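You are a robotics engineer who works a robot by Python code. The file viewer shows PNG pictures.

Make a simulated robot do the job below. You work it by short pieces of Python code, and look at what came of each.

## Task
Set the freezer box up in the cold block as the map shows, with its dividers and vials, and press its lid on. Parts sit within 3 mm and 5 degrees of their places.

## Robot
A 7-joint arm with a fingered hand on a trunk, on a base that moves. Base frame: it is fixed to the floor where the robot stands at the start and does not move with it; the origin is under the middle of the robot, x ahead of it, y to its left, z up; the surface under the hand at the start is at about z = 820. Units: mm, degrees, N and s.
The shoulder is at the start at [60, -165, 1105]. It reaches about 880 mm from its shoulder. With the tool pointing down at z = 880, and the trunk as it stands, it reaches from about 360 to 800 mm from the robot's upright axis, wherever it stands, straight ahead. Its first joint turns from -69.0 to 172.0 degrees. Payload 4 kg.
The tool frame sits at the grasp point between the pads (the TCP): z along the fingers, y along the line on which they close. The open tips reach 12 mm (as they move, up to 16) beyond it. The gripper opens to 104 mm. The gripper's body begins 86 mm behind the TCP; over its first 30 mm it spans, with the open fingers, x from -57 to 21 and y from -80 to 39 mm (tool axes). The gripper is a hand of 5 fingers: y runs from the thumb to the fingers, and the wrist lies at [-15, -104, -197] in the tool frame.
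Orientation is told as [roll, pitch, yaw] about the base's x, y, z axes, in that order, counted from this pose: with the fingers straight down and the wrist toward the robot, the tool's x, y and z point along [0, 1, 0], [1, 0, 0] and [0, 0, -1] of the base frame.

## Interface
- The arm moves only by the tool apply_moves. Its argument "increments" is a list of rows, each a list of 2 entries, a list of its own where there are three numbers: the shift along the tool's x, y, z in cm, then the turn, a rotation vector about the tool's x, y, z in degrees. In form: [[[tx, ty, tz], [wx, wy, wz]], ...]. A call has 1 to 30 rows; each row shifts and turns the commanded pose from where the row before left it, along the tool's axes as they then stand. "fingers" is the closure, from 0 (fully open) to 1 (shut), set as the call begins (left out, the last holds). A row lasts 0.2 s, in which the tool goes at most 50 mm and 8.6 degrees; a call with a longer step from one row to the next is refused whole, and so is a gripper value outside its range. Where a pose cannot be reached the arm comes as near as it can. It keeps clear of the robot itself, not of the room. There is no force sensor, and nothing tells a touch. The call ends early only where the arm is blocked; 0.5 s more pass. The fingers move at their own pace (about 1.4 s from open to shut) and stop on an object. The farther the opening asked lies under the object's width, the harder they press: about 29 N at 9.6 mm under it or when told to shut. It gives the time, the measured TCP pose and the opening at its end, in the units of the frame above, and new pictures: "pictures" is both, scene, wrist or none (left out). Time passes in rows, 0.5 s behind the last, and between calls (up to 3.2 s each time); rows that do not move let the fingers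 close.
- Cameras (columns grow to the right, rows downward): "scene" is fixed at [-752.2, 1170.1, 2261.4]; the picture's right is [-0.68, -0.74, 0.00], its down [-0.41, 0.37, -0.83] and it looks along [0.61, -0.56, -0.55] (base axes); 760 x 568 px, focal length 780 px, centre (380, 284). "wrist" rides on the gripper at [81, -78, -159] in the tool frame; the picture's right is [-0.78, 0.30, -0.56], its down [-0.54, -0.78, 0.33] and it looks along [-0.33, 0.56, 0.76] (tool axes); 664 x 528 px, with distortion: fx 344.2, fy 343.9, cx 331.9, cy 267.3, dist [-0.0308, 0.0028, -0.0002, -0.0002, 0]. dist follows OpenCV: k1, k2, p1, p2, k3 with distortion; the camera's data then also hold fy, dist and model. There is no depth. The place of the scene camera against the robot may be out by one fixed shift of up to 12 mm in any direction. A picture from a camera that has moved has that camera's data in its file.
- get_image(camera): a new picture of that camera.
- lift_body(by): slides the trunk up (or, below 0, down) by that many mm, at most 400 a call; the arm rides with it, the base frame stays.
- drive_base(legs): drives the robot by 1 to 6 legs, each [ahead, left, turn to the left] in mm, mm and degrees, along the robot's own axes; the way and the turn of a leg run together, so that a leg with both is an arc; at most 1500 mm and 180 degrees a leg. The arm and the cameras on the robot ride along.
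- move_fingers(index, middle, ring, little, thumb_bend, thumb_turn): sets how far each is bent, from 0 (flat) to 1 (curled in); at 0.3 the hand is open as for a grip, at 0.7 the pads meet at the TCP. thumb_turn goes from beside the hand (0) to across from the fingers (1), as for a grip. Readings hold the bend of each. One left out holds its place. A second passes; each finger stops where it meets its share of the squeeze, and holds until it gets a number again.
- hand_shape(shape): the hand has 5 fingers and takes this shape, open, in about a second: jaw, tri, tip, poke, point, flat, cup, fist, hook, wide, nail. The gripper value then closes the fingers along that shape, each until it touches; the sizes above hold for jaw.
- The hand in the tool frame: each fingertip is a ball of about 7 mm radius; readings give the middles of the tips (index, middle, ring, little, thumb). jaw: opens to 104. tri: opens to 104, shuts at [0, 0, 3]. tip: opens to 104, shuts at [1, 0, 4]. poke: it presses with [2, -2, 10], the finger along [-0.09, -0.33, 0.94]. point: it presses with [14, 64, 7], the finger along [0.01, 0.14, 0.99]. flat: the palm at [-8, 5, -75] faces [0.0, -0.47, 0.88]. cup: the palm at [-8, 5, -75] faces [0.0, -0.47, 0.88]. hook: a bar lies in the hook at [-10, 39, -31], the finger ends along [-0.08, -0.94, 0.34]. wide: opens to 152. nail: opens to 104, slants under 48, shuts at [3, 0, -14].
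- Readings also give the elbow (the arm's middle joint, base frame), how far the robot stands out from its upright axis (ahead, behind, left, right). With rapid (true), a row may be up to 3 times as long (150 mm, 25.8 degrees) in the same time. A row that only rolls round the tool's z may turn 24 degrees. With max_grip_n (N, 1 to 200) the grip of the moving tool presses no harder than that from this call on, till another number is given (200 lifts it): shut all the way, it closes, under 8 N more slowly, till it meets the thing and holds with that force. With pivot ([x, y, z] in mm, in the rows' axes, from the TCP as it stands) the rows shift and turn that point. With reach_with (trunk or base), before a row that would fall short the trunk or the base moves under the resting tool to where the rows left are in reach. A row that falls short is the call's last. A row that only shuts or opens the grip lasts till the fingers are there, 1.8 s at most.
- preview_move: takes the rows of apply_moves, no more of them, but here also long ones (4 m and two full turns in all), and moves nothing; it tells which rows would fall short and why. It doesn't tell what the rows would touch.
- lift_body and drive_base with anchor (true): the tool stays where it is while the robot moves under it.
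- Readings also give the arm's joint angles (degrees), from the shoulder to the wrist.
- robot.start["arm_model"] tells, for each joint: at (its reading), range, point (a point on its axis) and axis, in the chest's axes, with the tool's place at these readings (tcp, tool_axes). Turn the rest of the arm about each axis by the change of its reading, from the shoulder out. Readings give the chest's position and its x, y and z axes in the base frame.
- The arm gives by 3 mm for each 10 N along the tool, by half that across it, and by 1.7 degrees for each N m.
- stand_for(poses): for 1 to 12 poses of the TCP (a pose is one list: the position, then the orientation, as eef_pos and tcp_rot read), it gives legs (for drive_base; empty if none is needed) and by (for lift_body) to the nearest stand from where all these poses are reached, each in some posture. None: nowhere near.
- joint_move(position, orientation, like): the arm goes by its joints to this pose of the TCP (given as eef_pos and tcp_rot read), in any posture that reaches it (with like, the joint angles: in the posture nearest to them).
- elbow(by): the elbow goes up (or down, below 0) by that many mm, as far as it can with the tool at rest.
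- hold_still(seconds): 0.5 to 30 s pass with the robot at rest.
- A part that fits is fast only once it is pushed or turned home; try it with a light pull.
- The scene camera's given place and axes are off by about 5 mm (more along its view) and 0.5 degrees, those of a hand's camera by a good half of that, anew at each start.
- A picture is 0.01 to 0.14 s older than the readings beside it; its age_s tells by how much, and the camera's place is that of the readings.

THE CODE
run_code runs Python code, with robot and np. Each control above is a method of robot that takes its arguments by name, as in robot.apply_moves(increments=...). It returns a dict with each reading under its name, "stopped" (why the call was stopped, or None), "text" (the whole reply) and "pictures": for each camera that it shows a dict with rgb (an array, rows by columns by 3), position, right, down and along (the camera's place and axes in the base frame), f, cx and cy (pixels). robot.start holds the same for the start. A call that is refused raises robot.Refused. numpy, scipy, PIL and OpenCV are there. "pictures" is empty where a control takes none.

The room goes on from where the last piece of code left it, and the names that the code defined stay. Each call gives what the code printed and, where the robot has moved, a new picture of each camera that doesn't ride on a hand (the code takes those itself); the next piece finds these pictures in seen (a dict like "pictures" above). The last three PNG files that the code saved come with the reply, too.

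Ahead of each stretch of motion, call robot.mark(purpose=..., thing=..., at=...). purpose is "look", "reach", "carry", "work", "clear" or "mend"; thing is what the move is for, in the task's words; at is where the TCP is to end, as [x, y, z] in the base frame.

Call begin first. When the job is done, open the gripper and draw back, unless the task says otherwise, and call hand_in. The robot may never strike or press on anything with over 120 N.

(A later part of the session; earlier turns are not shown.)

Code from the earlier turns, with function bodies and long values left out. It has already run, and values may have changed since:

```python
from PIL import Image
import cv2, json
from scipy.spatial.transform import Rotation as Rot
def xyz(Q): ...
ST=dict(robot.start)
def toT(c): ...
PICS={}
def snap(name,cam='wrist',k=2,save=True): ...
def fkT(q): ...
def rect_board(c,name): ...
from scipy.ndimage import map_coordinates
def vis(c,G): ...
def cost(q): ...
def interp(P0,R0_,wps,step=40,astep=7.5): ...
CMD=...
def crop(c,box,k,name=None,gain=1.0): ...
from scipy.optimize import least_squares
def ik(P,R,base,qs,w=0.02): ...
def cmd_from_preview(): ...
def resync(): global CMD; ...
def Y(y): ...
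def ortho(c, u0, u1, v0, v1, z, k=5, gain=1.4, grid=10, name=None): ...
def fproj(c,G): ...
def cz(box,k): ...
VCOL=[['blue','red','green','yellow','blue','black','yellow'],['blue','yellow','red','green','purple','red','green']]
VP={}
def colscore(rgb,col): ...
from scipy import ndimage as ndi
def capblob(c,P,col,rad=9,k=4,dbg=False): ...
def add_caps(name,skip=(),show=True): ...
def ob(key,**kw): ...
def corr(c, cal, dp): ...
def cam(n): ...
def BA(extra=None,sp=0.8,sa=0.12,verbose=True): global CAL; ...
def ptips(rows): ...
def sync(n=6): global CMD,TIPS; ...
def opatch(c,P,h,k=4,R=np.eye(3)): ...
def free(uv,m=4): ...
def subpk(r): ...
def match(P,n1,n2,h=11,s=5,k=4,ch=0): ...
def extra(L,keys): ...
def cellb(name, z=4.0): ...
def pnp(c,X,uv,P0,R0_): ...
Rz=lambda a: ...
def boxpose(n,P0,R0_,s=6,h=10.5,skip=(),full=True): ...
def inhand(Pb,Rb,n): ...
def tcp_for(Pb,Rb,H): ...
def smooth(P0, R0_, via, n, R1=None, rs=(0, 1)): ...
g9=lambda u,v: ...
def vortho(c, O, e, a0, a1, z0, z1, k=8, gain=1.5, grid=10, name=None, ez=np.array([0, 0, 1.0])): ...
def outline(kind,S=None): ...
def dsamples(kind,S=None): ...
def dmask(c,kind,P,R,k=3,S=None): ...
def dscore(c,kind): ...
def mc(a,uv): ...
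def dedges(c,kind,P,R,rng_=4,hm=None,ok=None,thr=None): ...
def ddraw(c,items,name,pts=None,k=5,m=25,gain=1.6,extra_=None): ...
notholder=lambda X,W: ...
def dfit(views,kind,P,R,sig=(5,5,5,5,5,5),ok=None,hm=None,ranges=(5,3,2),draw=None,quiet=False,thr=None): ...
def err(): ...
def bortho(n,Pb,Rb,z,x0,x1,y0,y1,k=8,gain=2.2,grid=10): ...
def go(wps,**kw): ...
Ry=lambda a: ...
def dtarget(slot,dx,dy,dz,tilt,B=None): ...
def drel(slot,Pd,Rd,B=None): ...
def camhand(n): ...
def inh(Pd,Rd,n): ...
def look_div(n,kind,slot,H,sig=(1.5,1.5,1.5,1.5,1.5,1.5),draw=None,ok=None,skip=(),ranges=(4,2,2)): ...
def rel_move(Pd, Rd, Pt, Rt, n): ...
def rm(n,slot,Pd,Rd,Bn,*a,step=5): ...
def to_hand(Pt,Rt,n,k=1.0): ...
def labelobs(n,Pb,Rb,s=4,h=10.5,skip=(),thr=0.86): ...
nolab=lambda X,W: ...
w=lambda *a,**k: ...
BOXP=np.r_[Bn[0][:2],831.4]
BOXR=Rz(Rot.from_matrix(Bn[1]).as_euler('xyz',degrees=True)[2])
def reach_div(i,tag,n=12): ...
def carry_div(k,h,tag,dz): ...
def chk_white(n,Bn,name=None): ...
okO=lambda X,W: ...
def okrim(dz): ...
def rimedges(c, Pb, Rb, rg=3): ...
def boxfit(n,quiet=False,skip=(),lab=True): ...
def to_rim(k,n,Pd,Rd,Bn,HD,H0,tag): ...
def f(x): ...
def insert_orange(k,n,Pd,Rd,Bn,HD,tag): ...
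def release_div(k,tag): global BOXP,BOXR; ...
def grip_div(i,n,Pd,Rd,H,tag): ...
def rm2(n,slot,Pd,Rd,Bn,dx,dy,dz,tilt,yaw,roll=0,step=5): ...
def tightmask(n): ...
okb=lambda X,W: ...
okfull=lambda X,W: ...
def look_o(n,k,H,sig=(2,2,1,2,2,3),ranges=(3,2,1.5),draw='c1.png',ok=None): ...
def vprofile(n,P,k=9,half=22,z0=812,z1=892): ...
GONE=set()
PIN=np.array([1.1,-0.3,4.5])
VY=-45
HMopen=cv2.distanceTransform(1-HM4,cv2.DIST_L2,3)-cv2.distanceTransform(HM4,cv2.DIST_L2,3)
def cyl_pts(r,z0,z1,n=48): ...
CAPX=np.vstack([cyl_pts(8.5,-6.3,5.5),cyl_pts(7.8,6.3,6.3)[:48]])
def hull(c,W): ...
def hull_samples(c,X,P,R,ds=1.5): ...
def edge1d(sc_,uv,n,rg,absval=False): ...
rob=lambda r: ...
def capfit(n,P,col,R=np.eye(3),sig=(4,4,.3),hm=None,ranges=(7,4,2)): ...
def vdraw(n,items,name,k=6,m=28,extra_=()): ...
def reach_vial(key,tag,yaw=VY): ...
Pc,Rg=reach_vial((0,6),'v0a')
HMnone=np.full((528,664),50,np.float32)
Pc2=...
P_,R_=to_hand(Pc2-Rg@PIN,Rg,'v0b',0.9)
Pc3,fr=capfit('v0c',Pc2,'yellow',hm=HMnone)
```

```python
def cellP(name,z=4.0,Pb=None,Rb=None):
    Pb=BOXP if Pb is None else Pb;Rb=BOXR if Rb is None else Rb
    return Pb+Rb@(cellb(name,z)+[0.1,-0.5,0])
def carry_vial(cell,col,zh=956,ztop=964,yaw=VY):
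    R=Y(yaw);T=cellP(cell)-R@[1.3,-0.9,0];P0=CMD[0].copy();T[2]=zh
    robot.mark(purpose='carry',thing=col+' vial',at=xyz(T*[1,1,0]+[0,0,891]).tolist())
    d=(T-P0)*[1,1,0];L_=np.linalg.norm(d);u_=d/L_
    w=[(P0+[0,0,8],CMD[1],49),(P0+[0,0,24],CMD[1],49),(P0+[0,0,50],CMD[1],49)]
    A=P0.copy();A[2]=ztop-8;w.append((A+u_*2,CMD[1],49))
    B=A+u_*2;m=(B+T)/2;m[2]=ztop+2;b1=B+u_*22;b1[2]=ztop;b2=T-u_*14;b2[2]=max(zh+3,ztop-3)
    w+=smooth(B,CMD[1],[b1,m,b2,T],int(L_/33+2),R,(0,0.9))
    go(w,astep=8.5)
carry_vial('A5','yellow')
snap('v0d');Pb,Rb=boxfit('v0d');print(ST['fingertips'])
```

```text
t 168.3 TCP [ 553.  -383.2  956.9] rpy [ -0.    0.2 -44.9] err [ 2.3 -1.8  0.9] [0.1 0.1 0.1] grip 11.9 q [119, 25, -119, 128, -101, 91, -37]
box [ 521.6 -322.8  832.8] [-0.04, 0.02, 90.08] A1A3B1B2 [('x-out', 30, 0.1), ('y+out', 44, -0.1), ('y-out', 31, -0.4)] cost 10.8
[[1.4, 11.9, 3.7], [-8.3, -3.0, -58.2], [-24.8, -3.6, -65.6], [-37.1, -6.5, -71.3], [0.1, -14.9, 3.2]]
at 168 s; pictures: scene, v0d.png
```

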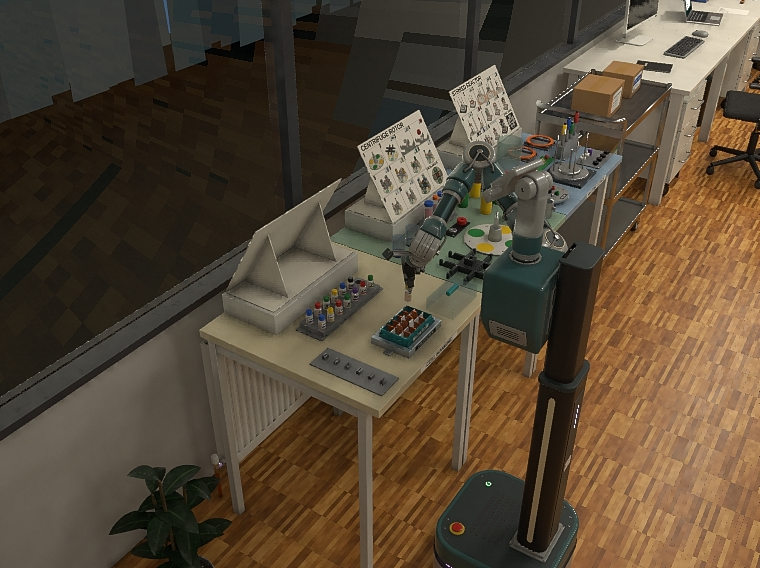

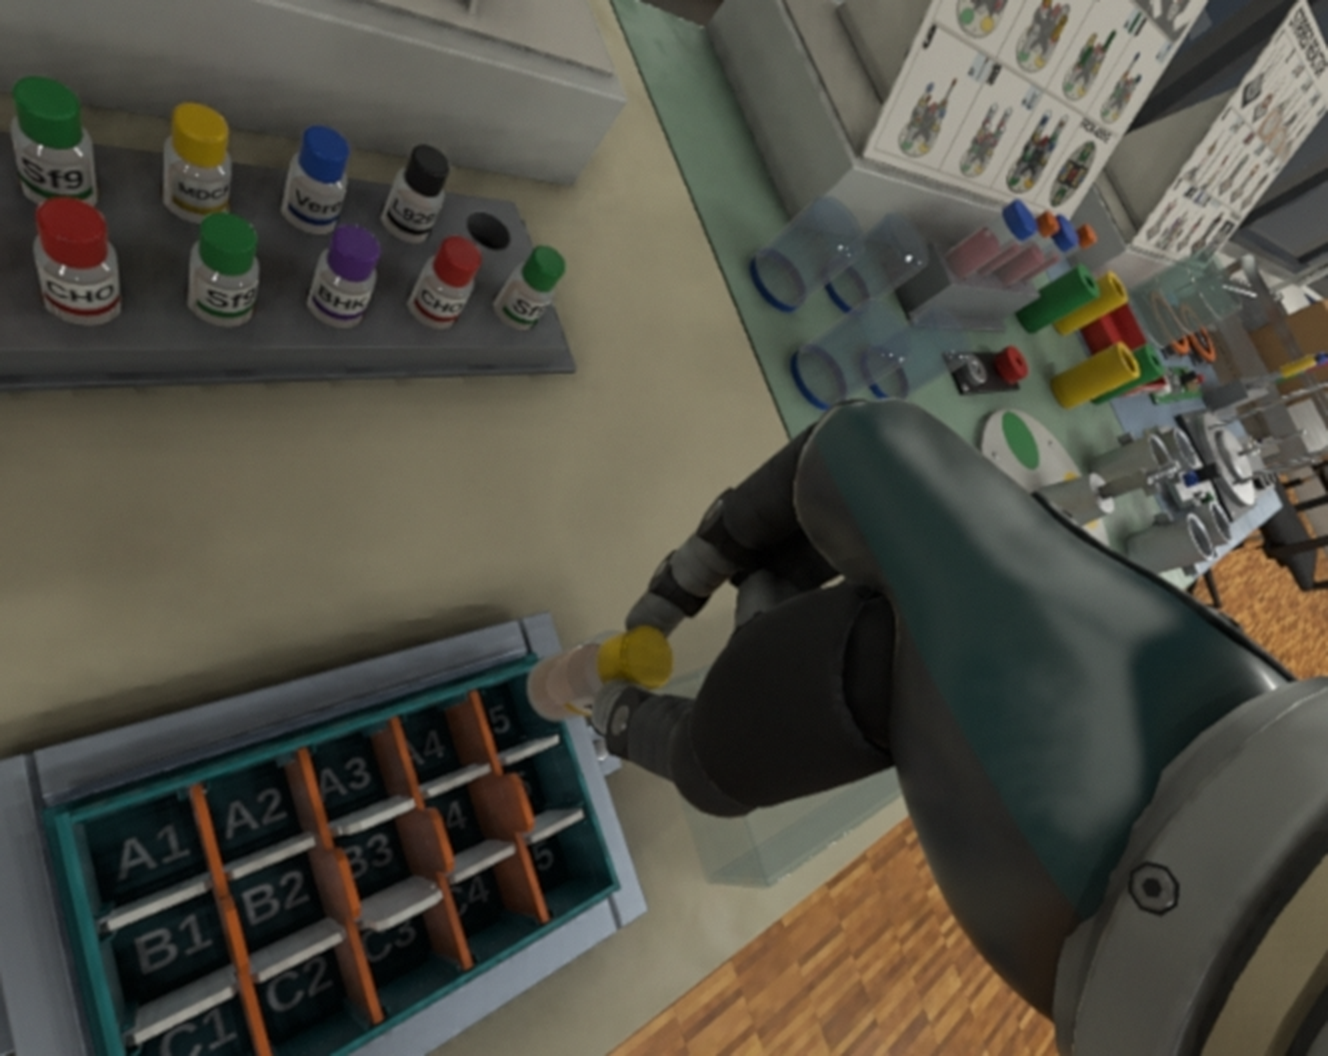

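```python
Ph,Rh=camhand('v0d');Pv0=Ph+Rh@[1.4,-0.3,4.5]
Pv,fr=capfit('v0d',Pv0,'yellow',hm=HMnone);print(Pv,fr,inh(Pv,np.eye(3),'v0d')[0])
def bodyX(L,r=11): return cyl_pts(r,6.3-L,-8)
a=vdraw('v0d',[(CAPX,Pv,np.eye(3)),(bodyX(48),Pv,np.eye(3)),(bodyX(56),Pv,np.eye(3))],'c1.png',k=9,m=22)
c=cam('v0d');crop(c,(245,295,355,385),10,'c2.png',1.8)
s=toT(seen['scene']);crop(s,(385,265,435,315),16,'c3.png',1.2)
```

```text
[ 554.6 -381.   951.6] 0.8125 [2.2 0.  4.4]
at 168 s; pictures: c1.png, c2.png, c3.png
```

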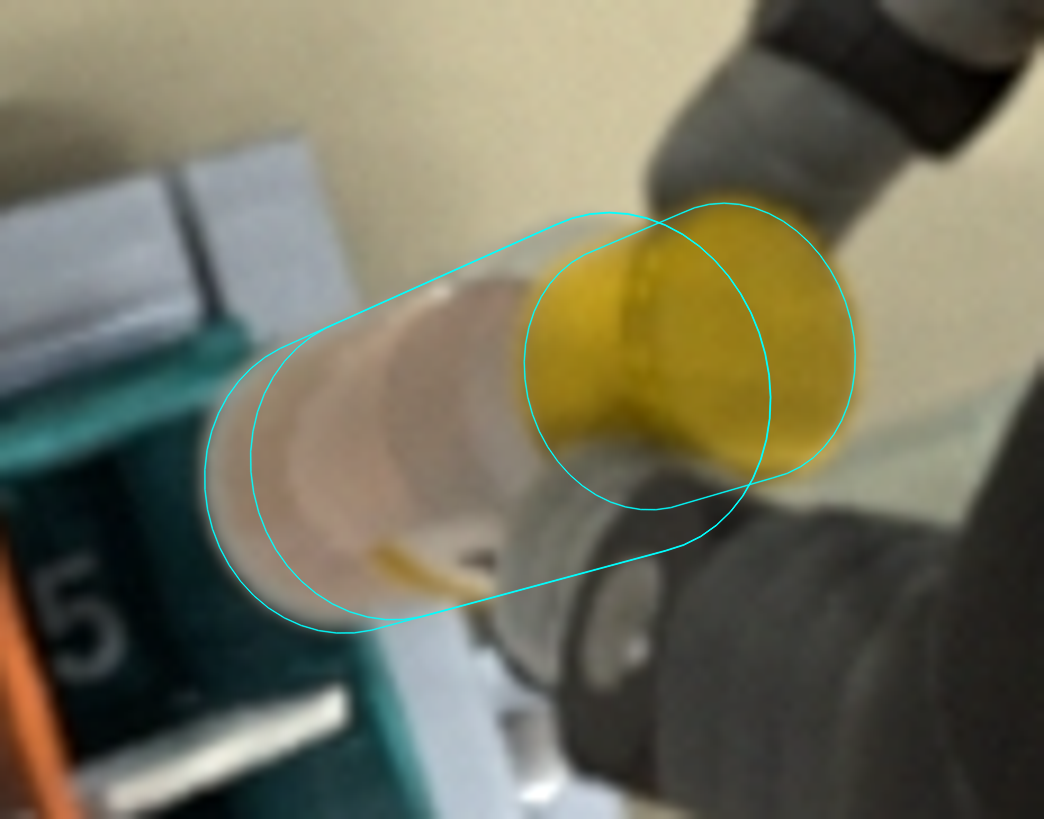

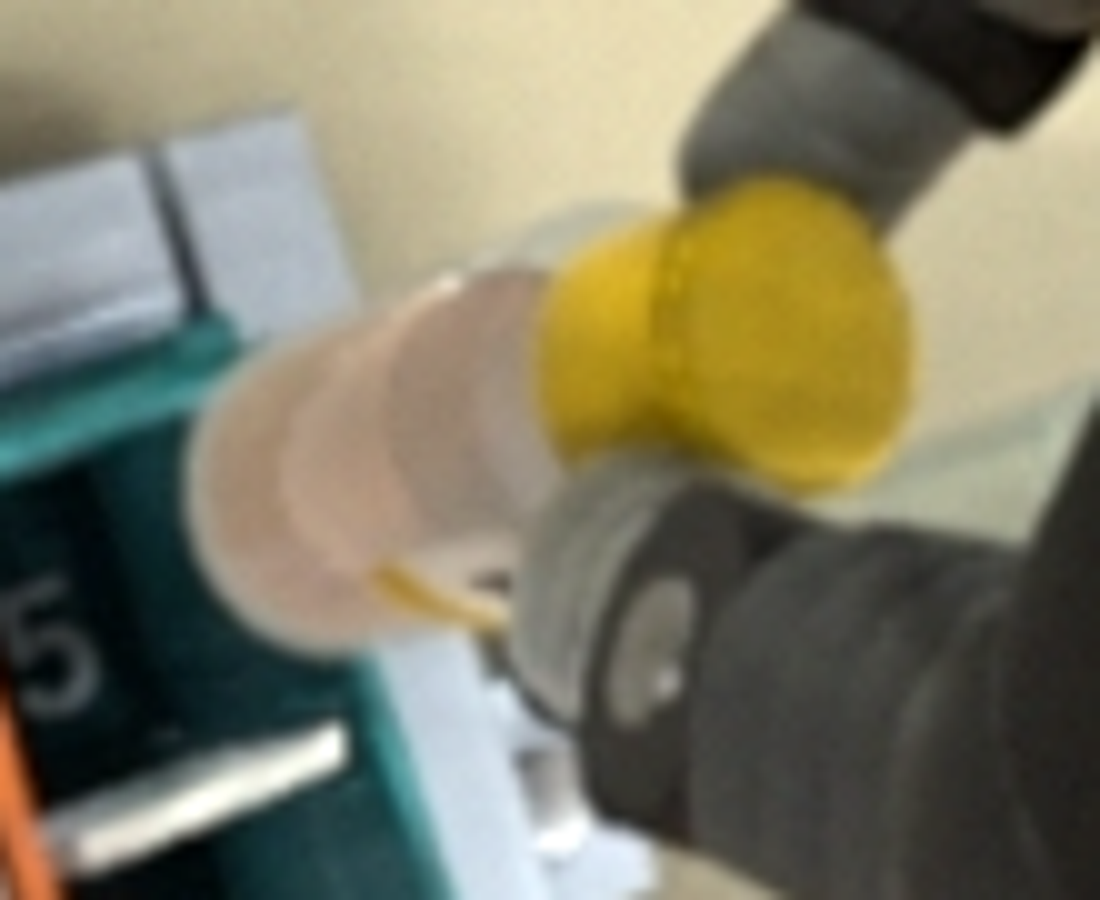

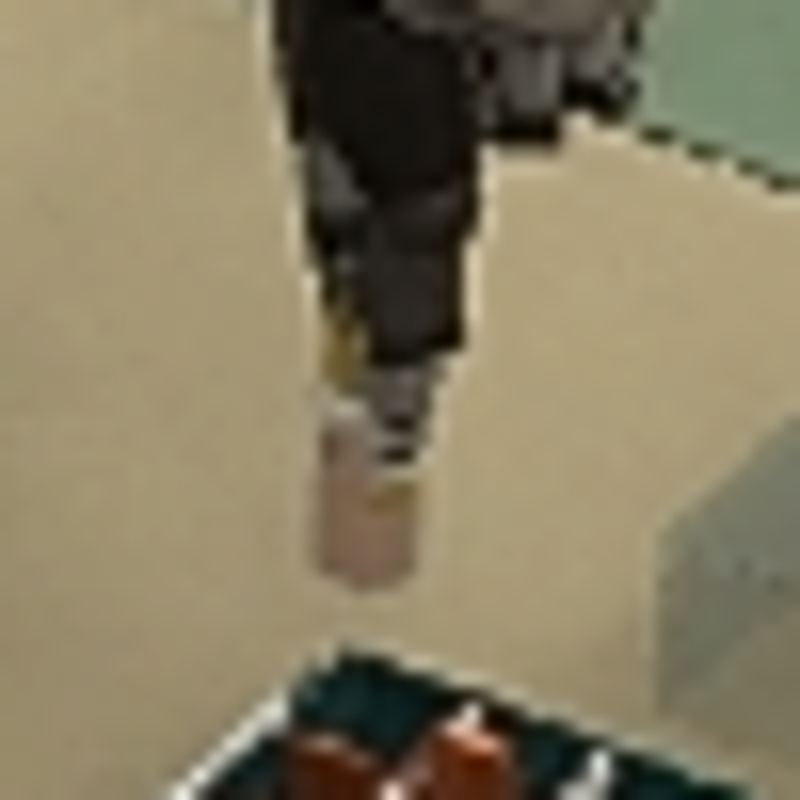

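```python
VL=56.0;BOT=np.array([0,0,6.3-VL])
BODX=np.vstack([cyl_pts(11,6.3-VL+1.0,-9),cyl_pts(10.2,6.3-VL,6.3-VL)[:48]])
def poly_mask(pts):
    m=np.full((528,664),255,np.uint8);cv2.fillPoly(m,[np.array(pts,np.int32)],0);return cv2.distanceTransform(m,cv2.DIST_L2,3)
HMv=poly_mask([(293,352),(299,343),(312,339),(324,344),(345,347),(350,325),(368,312),(366,295),(352,300),(337,317),(326,313),(312,313),(313,304),(330,283),(365,243),(410,200),(450,198),(664,335),(664,528),(525,528),(460,450),(445,385),(380,405),(340,402),(325,388),(300,378)])
def edgeRGB(img,uv,n,rg):
    ss=np.arange(-rg,rg+.01,.25);t=np.c_[-n[:,1],n[:,0]];G=0
    for ch in range(3):
        pr=sum(map_coordinates(img[...,ch],(uv[:,None]+ss[None,:,None]*n[:,None]+t[:,None]*o_).transpose(2,0,1)[::-1],order=1,mode='nearest') for o_ in(-1,0,1))/3
        G=G+(ndi.gaussian_filter1d(pr,2.2,axis=1,order=1,mode='nearest')*4)**2
    g=np.sqrt(G)*np.exp(-.5*(ss/(rg*1.0))**2)
    i=g[:,1:-1].argmax(1)+1;r=np.arange(len(i));A_,B_,C_=g[r,i-1],g[r,i],g[r,i+1]
    dd=ss[i]+.25*np.clip(.5*(A_-C_)/np.minimum(A_-2*B_+C_,-1e-6),-1,1);return dd,B_,np.abs(dd)<rg-.4
def vialfit(n,col,H=None,tsig=3.0,ranges=(5,3,2),show='c1.png',extra=()):
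    c=cam(n);Ph,Rh=camhand(n)
    if H is None: P0=Ph+Rh@[1.8,-0.3,4.5];R0=np.eye(3)
    else: P0=Ph+Rh@H[0];R0=Rh@H[1]
    sc_=colscore(c['rgb'],col).astype(np.float32);img=c['rgb'].astype(np.float32);x=np.zeros(5)
    pz=lambda x:(P0+x[:3],Rot.from_rotvec(np.radians([x[3],x[4],0])).as_matrix()@R0)
    for rg in ranges:
        P,R=pz(x)
        S,N=hull_samples(c,CAPX,P,R);uv=fproj(c,S@R.T+P);dd,g,ok=edge1d(sc_,uv,N,rg);ok&=(g>0.025)&(mc(HMv,uv)>0.5);e=(uv+N*dd[:,None])[ok];S,N=S[ok],N[ok]
        S2,N2=hull_samples(c,BODX,P,R);uv=fproj(c,S2@R.T+P);dd,g,ok2=edgeRGB(img,uv,N2,rg);ok2&=(g>5)&(mc(HMv,uv)>2)&(S2[:,2]<-14);e2=(uv+N2*dd[:,None])[ok2];S2,N2,g2=S2[ok2],N2[ok2],np.clip(g[ok2]/25,.3,1)
        def f(x):
            P,R=pz(x)
            return np.r_[0.6*rob((((fproj(c,S@R.T+P)-e)*N).sum(1)+0.25)/(0.2*rg)),0.6*g2*rob(((fproj(c,S2@R.T+P)-e2)*N2).sum(1)/(0.2*rg)),x/[3,3,.5,tsig,tsig]]
        o=least_squares(f,x);x=o.x
    P,R=pz(x);H=inh(P,R,n)
    print('vial in hand',H[0],'tilt(u,v of axis)',np.degrees(R[:2,2]),'n',len(S),len(S2),'cost',round(o.cost,1))
    if show: vdraw(n,[(CAPX,P,R),(BODX,P,R)],show,k=6,m=40,extra_=extra)
    return P,R,H
def cellsq(cell,Pb,Rb,z=36): return np.array([cellP(cell,z,Pb,Rb)+Rb@[sx*13.2,sy*13.2,0] for sx,sy in[(-1,-1),(1,-1),(1,1),(-1,1),(-1,-1)]])
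Pv,Rv,HV=vialfit('v0d','yellow',extra=[cellsq('A5',Pb,Rb)])
print('bottom - cell',Pv+Rv@BOT-cellP('A5',4,Pb,Rb),'cap - cell',Pv-cellP('A5',4,Pb,Rb))
Image.fromarray(np.where(HMv[...,None]>0.5,PICS['v0d']['rgb'],PICS['v0d']['rgb']//2+np.array([90,0,0],'uint8'))).resize((1328,1056)).save('c2.png')
```

```text
vial in hand [2.1 0.  4.6] tilt(u,v of axis) [-0.7 -0.8] n 45 46 cost 7.1
bottom - cell [ 4.2 -0.2 64.9] cap - cell [  3.6  -0.9 114.6]
at 168 s; pictures: c1.png, c2.png
```

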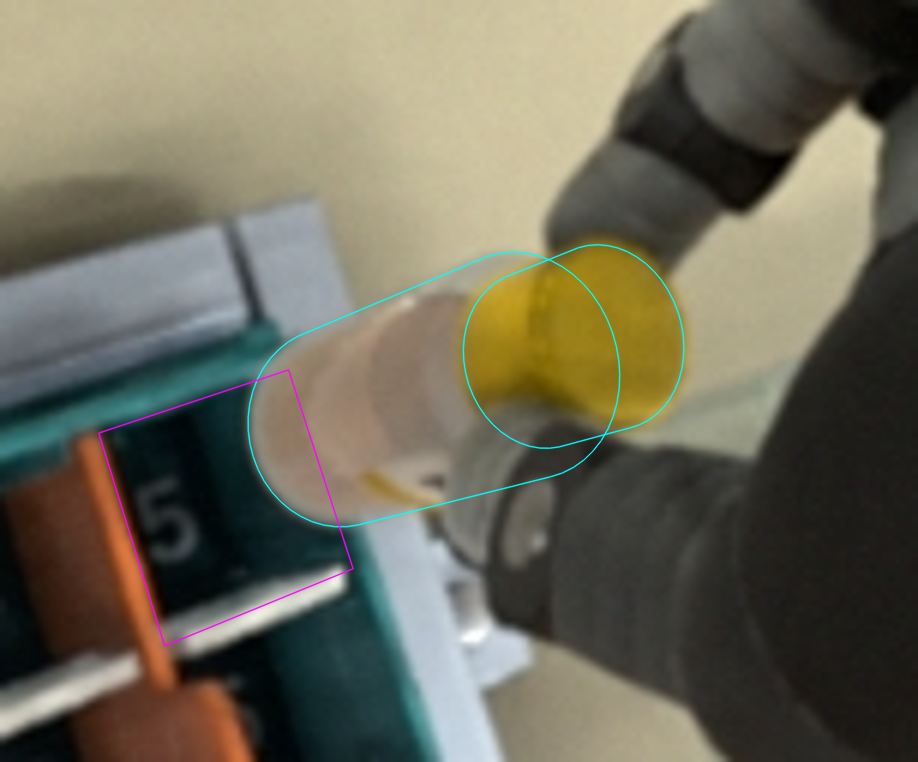

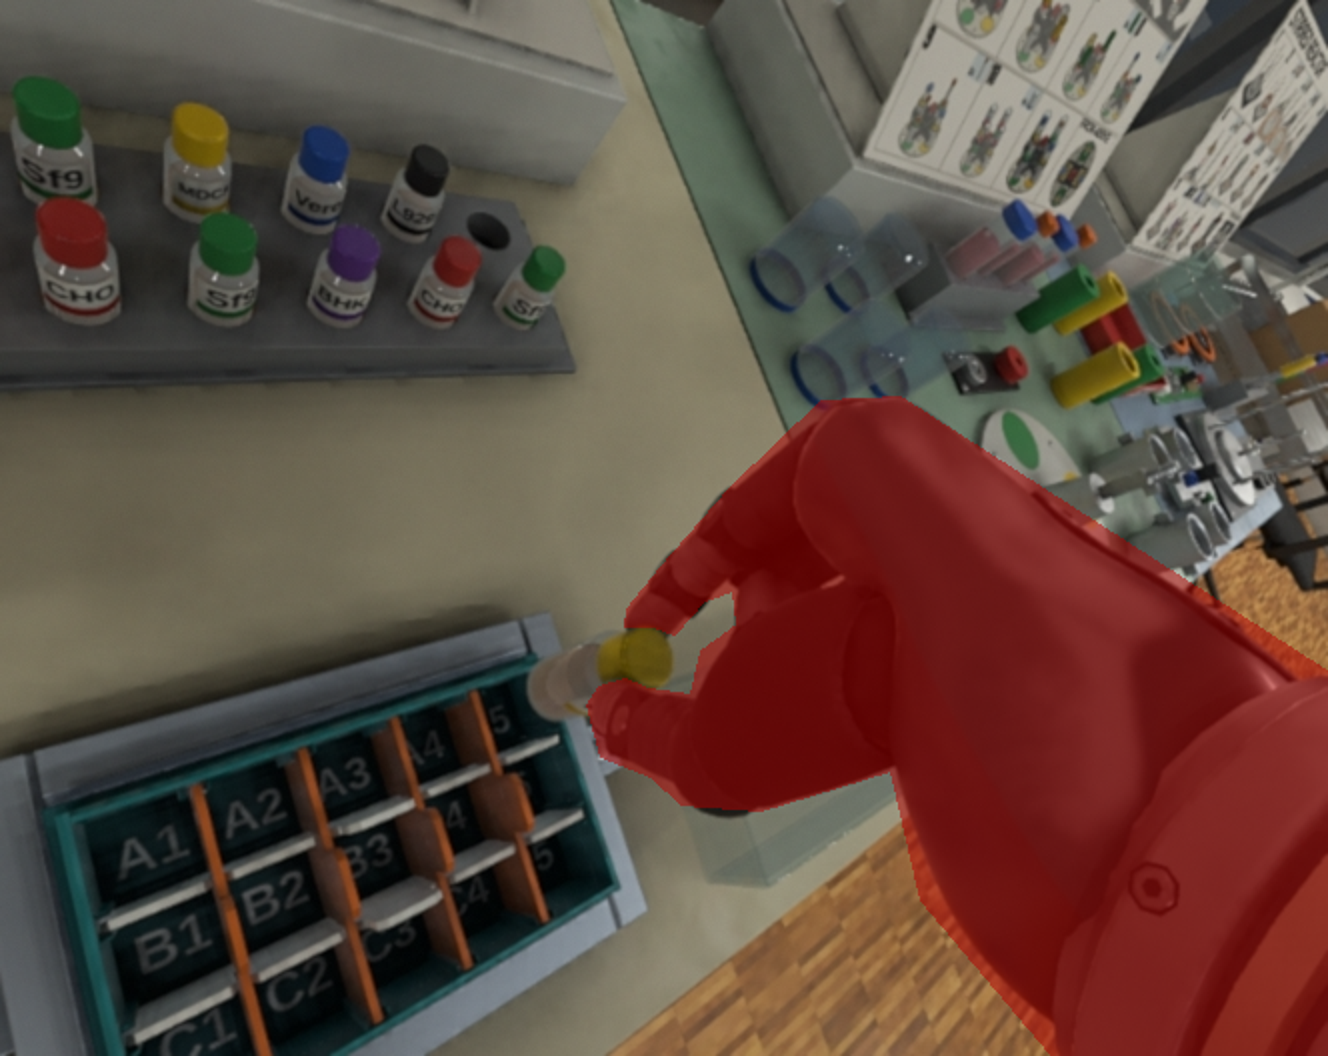

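```python
def voff(n,cell,col,H=None,show='c1.png',**kw):
    global Pb,Rb,Pv,Rv,HV
    Pb,Rb=boxfit(n,**kw);Pv,Rv,HV=vialfit(n,col,H,show=show,extra=[cellsq(cell,Pb,Rb)])
    b=Pv+Rv@BOT-cellP(cell,4,Pb,Rb);print('bottom - cell',b,'cap - cell',Pv-cellP(cell,4,Pb,Rb));return b
b=Pv+Rv@BOT-cellP('A5',4,Pb,Rb)
go([(CMD[0]+[-0.75*b[0],-0.75*b[1],39-b[2]],CMD[1],14)])
snap('v0e',save=False);b=voff('v0e','A5','yellow',HV)
```

```text
t 169.0 TCP [ 549.3 -381.1  930.2] rpy [ -0.1   0.3 -44.9] err [1.7 0.1 0.1] [0.1 0.3 0.1] grip 11.9 q [116, 24, -121, 128, -104, 90, -34]
box [ 520.5 -321.4  832.8] [-0.02, 0.03, 90.0] A1B1 [('x-out', 18, 0.0), ('y+out', 43, 0.0)] cost 2.5
vial in hand [2.2 0.  4.5] tilt(u,v of axis) [-0.4 -1. ] n 44 47 cost 9.2
bottom - cell [ 0.   1.1 38.6] cap - cell [-0.3  0.3 88.3]
at 169 s; pictures: scene, c1.png
```

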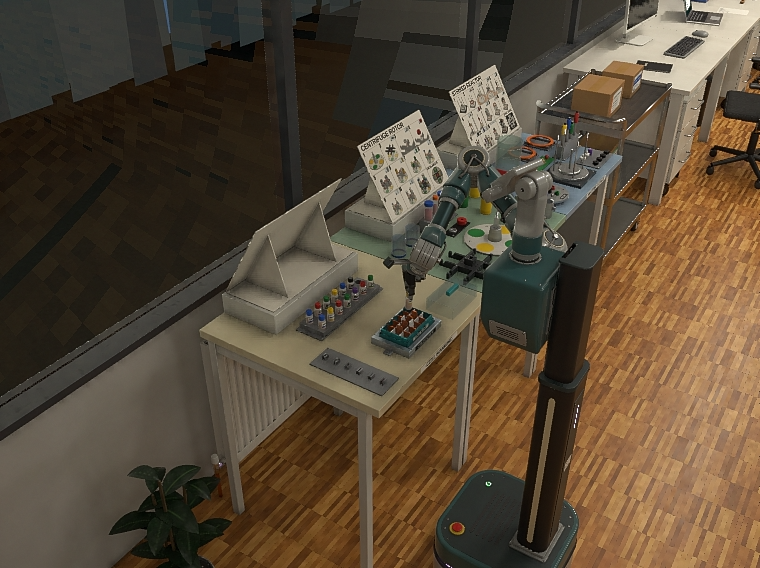

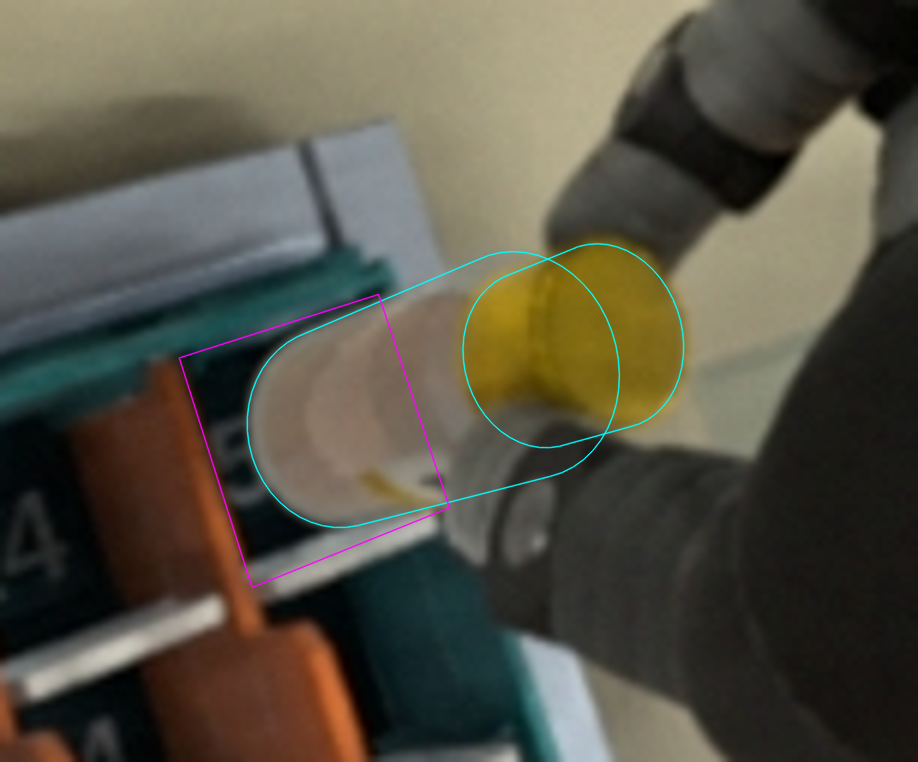

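```python
def vcheck(n,cell,name='c2.png',k=10,h=45,zz=36):
    c=cam(n);C=cellP(cell,zz,Pb,Rb);u0,u1,v0,v1=C[0]-h,C[0]+h,C[1]-h,C[1]+h
    U,V=np.meshgrid(np.arange(2*h*k),np.arange(2*h*k),indexing='ij');W=np.stack([u1-(U+.5)/k,v1-(V+.5)/k,0*U+C[2]],-1).reshape(-1,3)
    uv=fproj(c,W).reshape(2*h*k,2*h*k,2).astype(np.float32);a=cv2.remap(np.clip(c['rgb']*1.7,0,255).astype('uint8'),uv[...,0],uv[...,1],cv2.INTER_CUBIC)
    px=lambda P:np.round(np.c_[(v1-P[:,1])*k-.5,(u1-P[:,0])*k-.5]*16).astype(np.int32)
    cv2.polylines(a,[px(cellsq(cell,Pb,Rb,zz))],False,(255,0,255),1,cv2.LINE_AA,4)
    cv2.polylines(a,[px(cyl_pts(11,0,0)[:48]+Pv+Rv@BOT)],True,(0,255,255),1,cv2.LINE_AA,4)
    Image.fromarray(a).save(name)
vcheck('v0e','A5')
```

```text
at 169 s; pictures: c2.png
```

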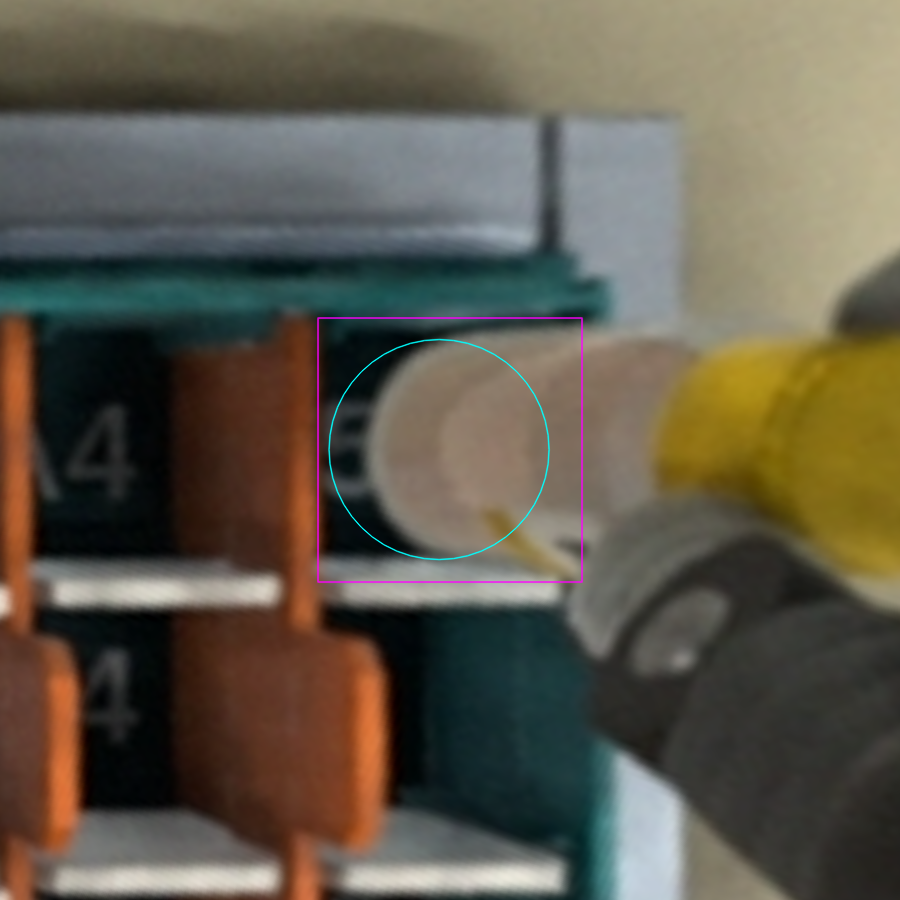

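```python
def lower(b,zend=0.5,bias=(0,0.5),k=1.0):
    d=np.array([-k*(b[0]+bias[0]),-k*(b[1]+bias[1]),0]);P0=CMD[0].copy();R=CMD[1];tot=b[2]-zend
    first=max(2.0,b[2]-37)
    go([(P0+d-[0,0,first],R,12),(P0+d-[0,0,first+7],R,8),(P0+d-[0,0,tot-5],R,13),(P0+d-[0,0,tot],R,8)])
lower(b)
snap('v0f',save=False);b=voff('v0f','A5','yellow',HV);print(ST['fingertips'])
```

```text
t 170.3 TCP [ 546.8 -383.6  891.3] rpy [ -0.1   0.3 -44.7] err [-0.7 -0.7 -0.7] [0.1 0.3 0.3] grip 11.9 q [111, 22, -124, 127, -110, 89, -30]
box [ 521. -322.  832.] [-0.0, -0.01, 90.14] A1B1B2 [('x-out', 8, 0.1), ('y+out', 35, 0.0)] cost 1.2
vial in hand [2.2 0.2 4.6] tilt(u,v of axis) [-0.9  0.6] n 44 23 cost 6.3
bottom - cell [-1.1 -2.5 -0.4] cap - cell [-2.  -1.9 49.3]
[[1.4, 11.9, 3.7], [-8.3, -3.0, -58.2], [-24.8, -3.6, -65.6], [-37.1, -6.5, -71.3], [0.1, -14.9, 3.2]]
at 170 s; pictures: scene, c1.png
```

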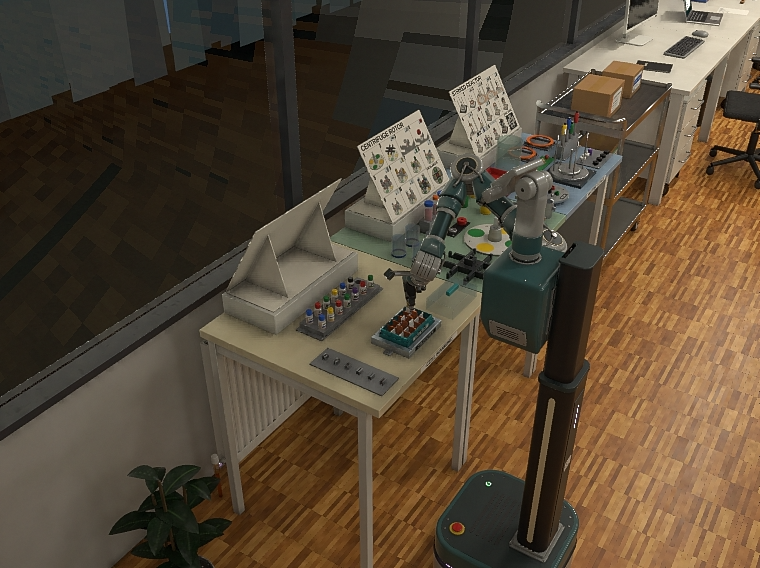

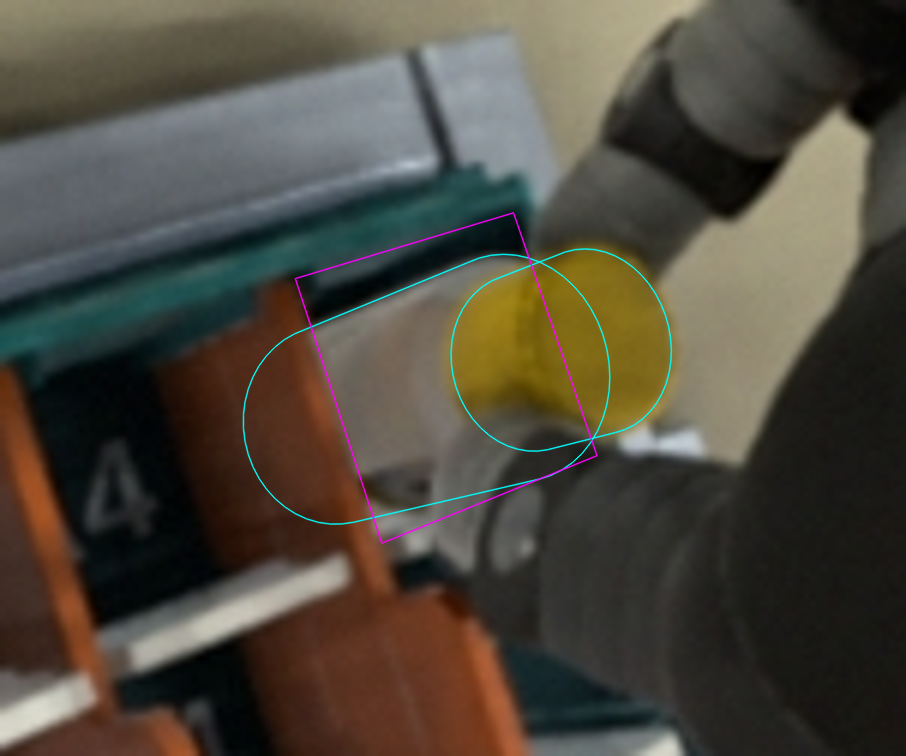

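```python
def release(col,up=24):
    T=CMD[0]+[0,0,up];robot.mark(purpose='clear',thing=col+' vial',at=xyz(T).tolist())
    go([(CMD[0]+[0,0,4],CMD[1]),(T,CMD[1],22)],fingers=0.75,pre=2)
release('yellow');GONE.add((0,6)) if isinstance(GONE,set) else GONE.append((0,6))
snap('v0g',save=False);Pb,Rb=boxfit('v0g');Pq,fr=capfit('v0g',cellP('A5',4+VL-6.3,Pb,Rb),'yellow',hm=HMnone,sig=(3,3,2));print(Pq-cellP('A5',4,Pb,Rb),fr)
vdraw('v0g',[(CAPX,Pq,np.eye(3))],'c2.png',m=60,extra_=[cellsq('A5',Pb,Rb)])
```

```text
t 172.4 TCP [ 546.  -382.1  914.6] rpy [ -0.    0.2 -44.9] err [-1.6  0.7 -1.4] [0.1 0.1 0.1] grip 24.2 q [114, 23, -122, 128, -106, 90, -32]
box [ 522.5 -322.3  831.5] [-0.03, 0.05, 90.03] A1B1B2C2 [('x-out', 10, 0.0), ('y+out', 41, -0.0)] cost 2.4
[-1.9 -1.9 49.9] 1.0
at 172 s; pictures: scene, c2.png
```

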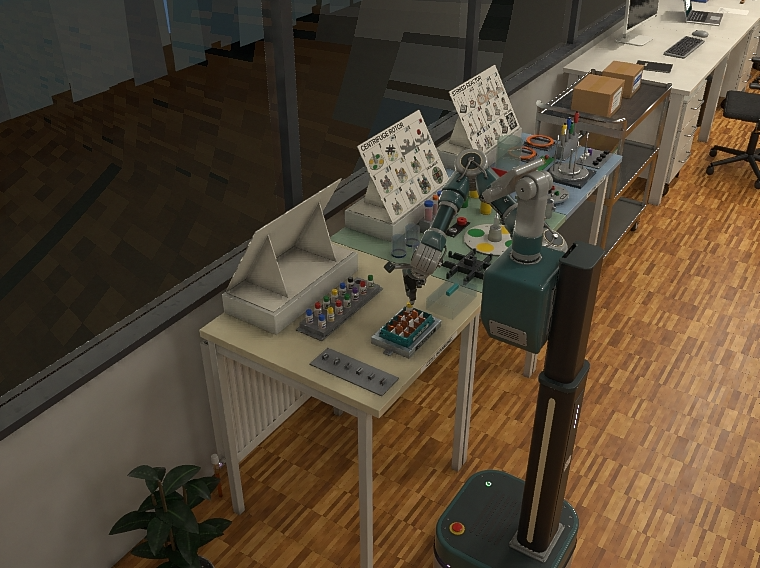

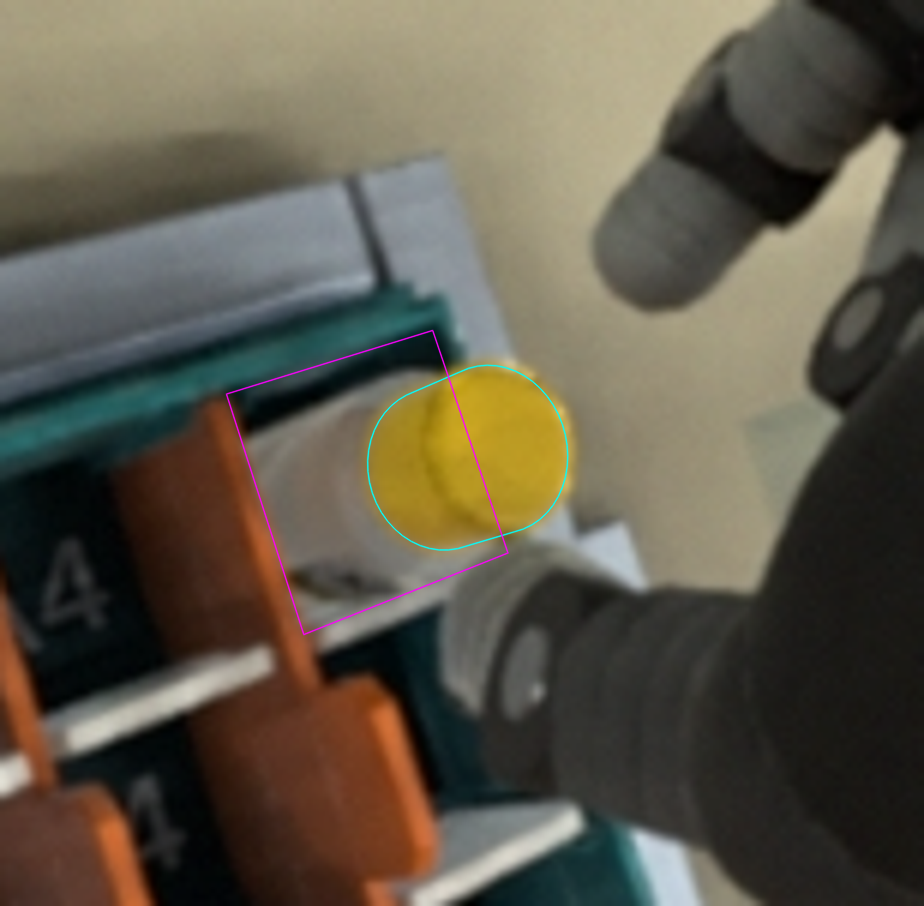

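```python
HMopen_old=HMopen
def reach_vial(key,tag,yaw=VY):
    R=Y(yaw);Pg=VP[key]-R@PIN;col=VCOL[key[0]][key[1]]
    robot.mark(purpose='reach',thing=col+' vial',at=xyz(Pg).tolist())
    mid=(CMD[0]+Pg)/2;mid[2]=938
    d=np.linalg.norm(Pg-CMD[0]);ang=np.degrees(np.linalg.norm(Rot.from_matrix(CMD[1].T@R).as_rotvec()))
    u_=(Pg-CMD[0])*[1,1,0]/d
    go(smooth(*CMD,[mid,Pg-u_*7+[0,0,42],Pg+[0,0,22]],int(max(d/36+2,ang/7.2+1)),R,(0,0.92)),fingers=0.70,astep=8.5)
    snap(tag+'a',save=False);Pc,fr=capfit(tag+'a',VP[key],col,hm=HMnone);h=inh(Pc,np.eye(3),tag+'a')[0];print('cap',Pc-VP[key],round(fr,2),'in hand',h)
    a1=vdraw(tag+'a',[(CAPX,Pc,np.eye(3))],None,k=3,m=60)
    assert fr>0.7 and np.linalg.norm((Pc-VP[key])[:2])<5
    P_,_=to_hand(Pc-R@PIN,R,tag+'a',0.5);P_[2]=0.5*P_[2]+0.5*(Pg[2]+ZB)
    go([(P_,R,11)])
    snap(tag+'b',save=False);Pc,fr=capfit(tag+'b',Pc,col,hm=HMnone);h=inh(Pc,np.eye(3),tag+'b')[0];print('cap',Pc-VP[key],round(fr,2),'in hand',h)
    a2=vdraw(tag+'b',[(CAPX,Pc,np.eye(3))],None,k=3,m=60)
    assert fr>0.7 and np.linalg.norm((h-PIN)[:2])<4.5 and abs(h[2]-PIN[2])<3.5
    P_,_=to_hand(Pc-R@PIN,R,tag+'b',0.8);dz=P_[2]-CMD[0][2];P_[2]=CMD[0][2]+(0.6*dz if abs(dz)>1 else 0)
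    go([(P_,R)],fingers=1.0,max_grip_n=8,post=2)
    snap(tag+'c',save=False);Pc,fr=capfit(tag+'c',Pc,col,hm=HMv);h=inh(Pc,np.eye(3),tag+'c')[0];print('cap',Pc-VP[key],round(fr,2),'in hand',h,'tips',ST['fingertips'][0],ST['fingertips'][4])
    a3=vdraw(tag+'c',[(CAPX,Pc,np.eye(3))],None,k=3,m=60)
    side([a1,a2,a3],'c1.png')
    return h
def side(L,name):
    H_=max(a.shape[0] for a in L);Image.fromarray(np.hstack([np.pad(a,((0,H_-a.shape[0]),(0,4),(0,0))) for a in L])).save(name)
ZB=2.0
hin=reach_vial((1,5),'v1')
```

```text
t 174.3 TCP [ 741.6 -414.6  897.7] rpy [ -0.1   0.4 -44.8] err [-1.  -2.3 -3.5] [0.2 0.4 0.2] grip 28.3 q [107, 22, -124, 90, -109, 77, -63]
cap [-0.6  0.4 -0.1] 1.0 in hand [ 2.5 -1.  21.7]
t 175.1 TCP [ 742.2 -410.7  878.9] rpy [ -0.1   0.3 -44.7] err [-0.6  0.8 -3.7] [0.1 0.3 0.3] grip 28.3 q [106, 21, -126, 89, -110, 75, -62]
cap [-0.7 -1.  -0.2] 1.0 in hand [-0.1  0.3  1.8]
t 176.1 TCP [ 742.  -411.1  881.8] rpy [  0.    0.4 -44.8] err [-0.5  1.3 -2.4] [0.3 0.3 0.2] grip 12.3 q [106, 21, -126, 89, -110, 75, -62]
cap [ 0.1 -1.3 -0.1] 0.66 in hand [0.1 0.1 6.2] tips [0.9, 11.8, 3.8] [0.1, -15.9, 3.1]
at 176 s; pictures: scene, c1.png
```

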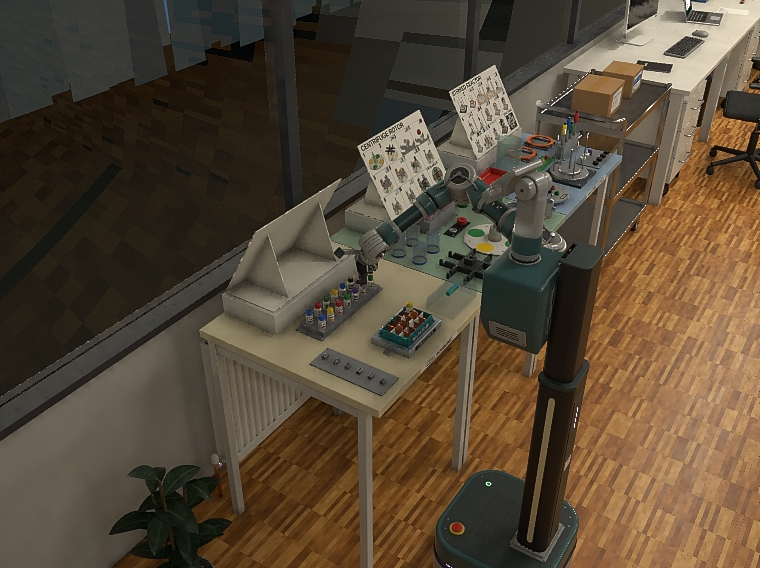

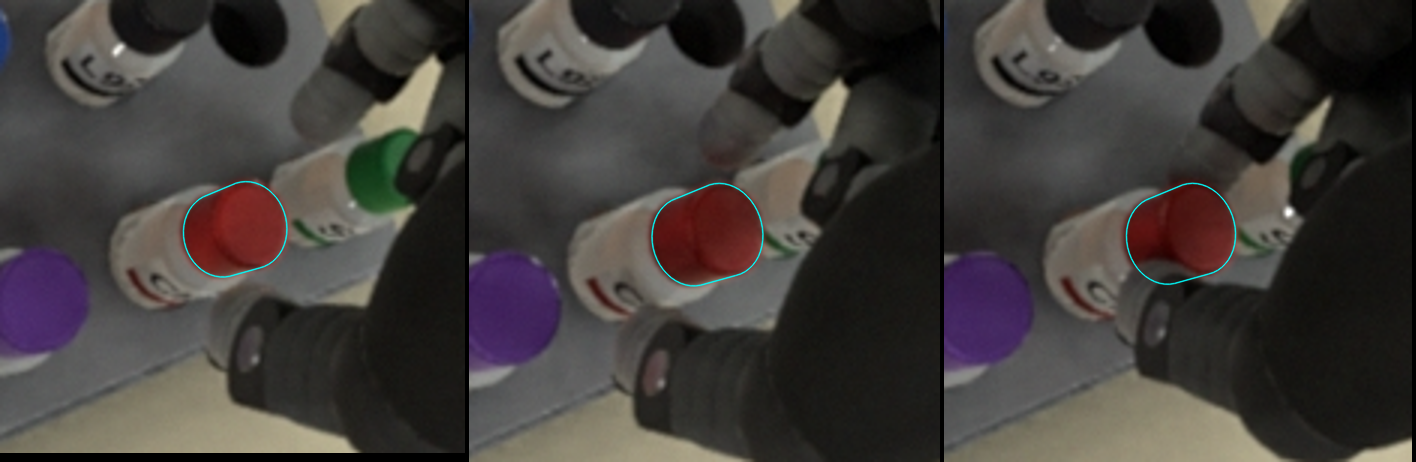

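```python
EBOX=np.zeros(3)
def carry_vial(cell,col,h,yaw=VY,ztop=965):
    R=Y(yaw);T=cellP(cell)-R@[h[0],h[1],0]-EBOX*[1,1,0];P0=CMD[0].copy();T[2]=835.4+50.5+49.7+h[2]
    robot.mark(purpose='carry',thing=col+' vial',at=xyz(T-[0,0,50]).tolist())
    d=(T-P0)*[1,1,0];L_=np.linalg.norm(d);u_=d/L_
    w=[(P0+[0,0,8],CMD[1],49),(P0+[0,0,24],CMD[1],49),(P0+[0,0,50],CMD[1],49)]
    A=P0.copy();A[2]=ztop-9;w.append((A+u_*2,CMD[1],49))
    B=A+u_*2;m=(B+T)/2;m[2]=ztop+3;b1=B+u_*22;b1[2]=ztop;b2=T-u_*16;b2[2]=ztop-1;b3=T.copy();b3[2]=T[2]+15
    w+=smooth(B,CMD[1],[b1,m,b2,b3],int(L_/33+2),R,(0,0.9))+[(T,R,49)]
    go(w,astep=8.5)
def vfit2(n,cell,col,h=None,H=None,**kw):
    global Pb,Rb,Pv,Rv,HV
    Pb,Rb=boxfit(n,**kw)
    if H is None: H=(np.array(h,float),camhand(n)[1].T)
    Pv,Rv,HV=vialfit(n,col,H,show=None)
    b=Pv+Rv@BOT-cellP(cell,4,Pb,Rb);e=camhand(n)[0]-Pb+BOXP-CMD[0]
    print('bottom - cell',b,'cap - cell',Pv-cellP(cell,4,Pb,Rb),'hand err vs box',e)
    a=vdraw(n,[(CAPX,Pv,Rv),(BODX,Pv,Rv)],None,k=4,m=36,extra_=[cellsq(cell,Pb,Rb)])
    vcheck(n,cell,'tmpc.png',k=7,h=36);return b,a,np.array(Image.open('tmpc.png'))
hin=np.array([0.6,0.1,5.5])
carry_vial('B5','red',[1.2,0.3,5.5])
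snap('v1d',save=False);b,a1,a2=vfit2('v1d','B5','red',h=hin);side([a1,a2],'c1.png')
```

```text
t 179.1 TCP [ 522.1 -379.8  939.7] rpy [  0.    0.4 -44.8] err [ 0.9  0.6 -1.4] [0.3 0.3 0.2] grip 11.1 q [118, 23, -120, 132, -101, 92, -30]
box [ 521.1 -322.3  832.1] [0.03, 0.01, 90.13] A1A2A3B1B2C1C2C3 [('x-out', 17, -0.1), ('y+out', 33, -0.1), ('y-out', 67, 0.9)] cost 13.1
vial in hand [ 0.5 -0.1  5.6] tilt(u,v of axis) [ 0.2 -1.4] n 45 47 cost 12.3
bottom - cell [-0.1  2.9 48.2] cap - cell [ 0.   1.7 97.9] hand err vs box [ 1.   1.9 -2.1]
at 179 s; pictures: scene, tmpc.png, c1.png
```

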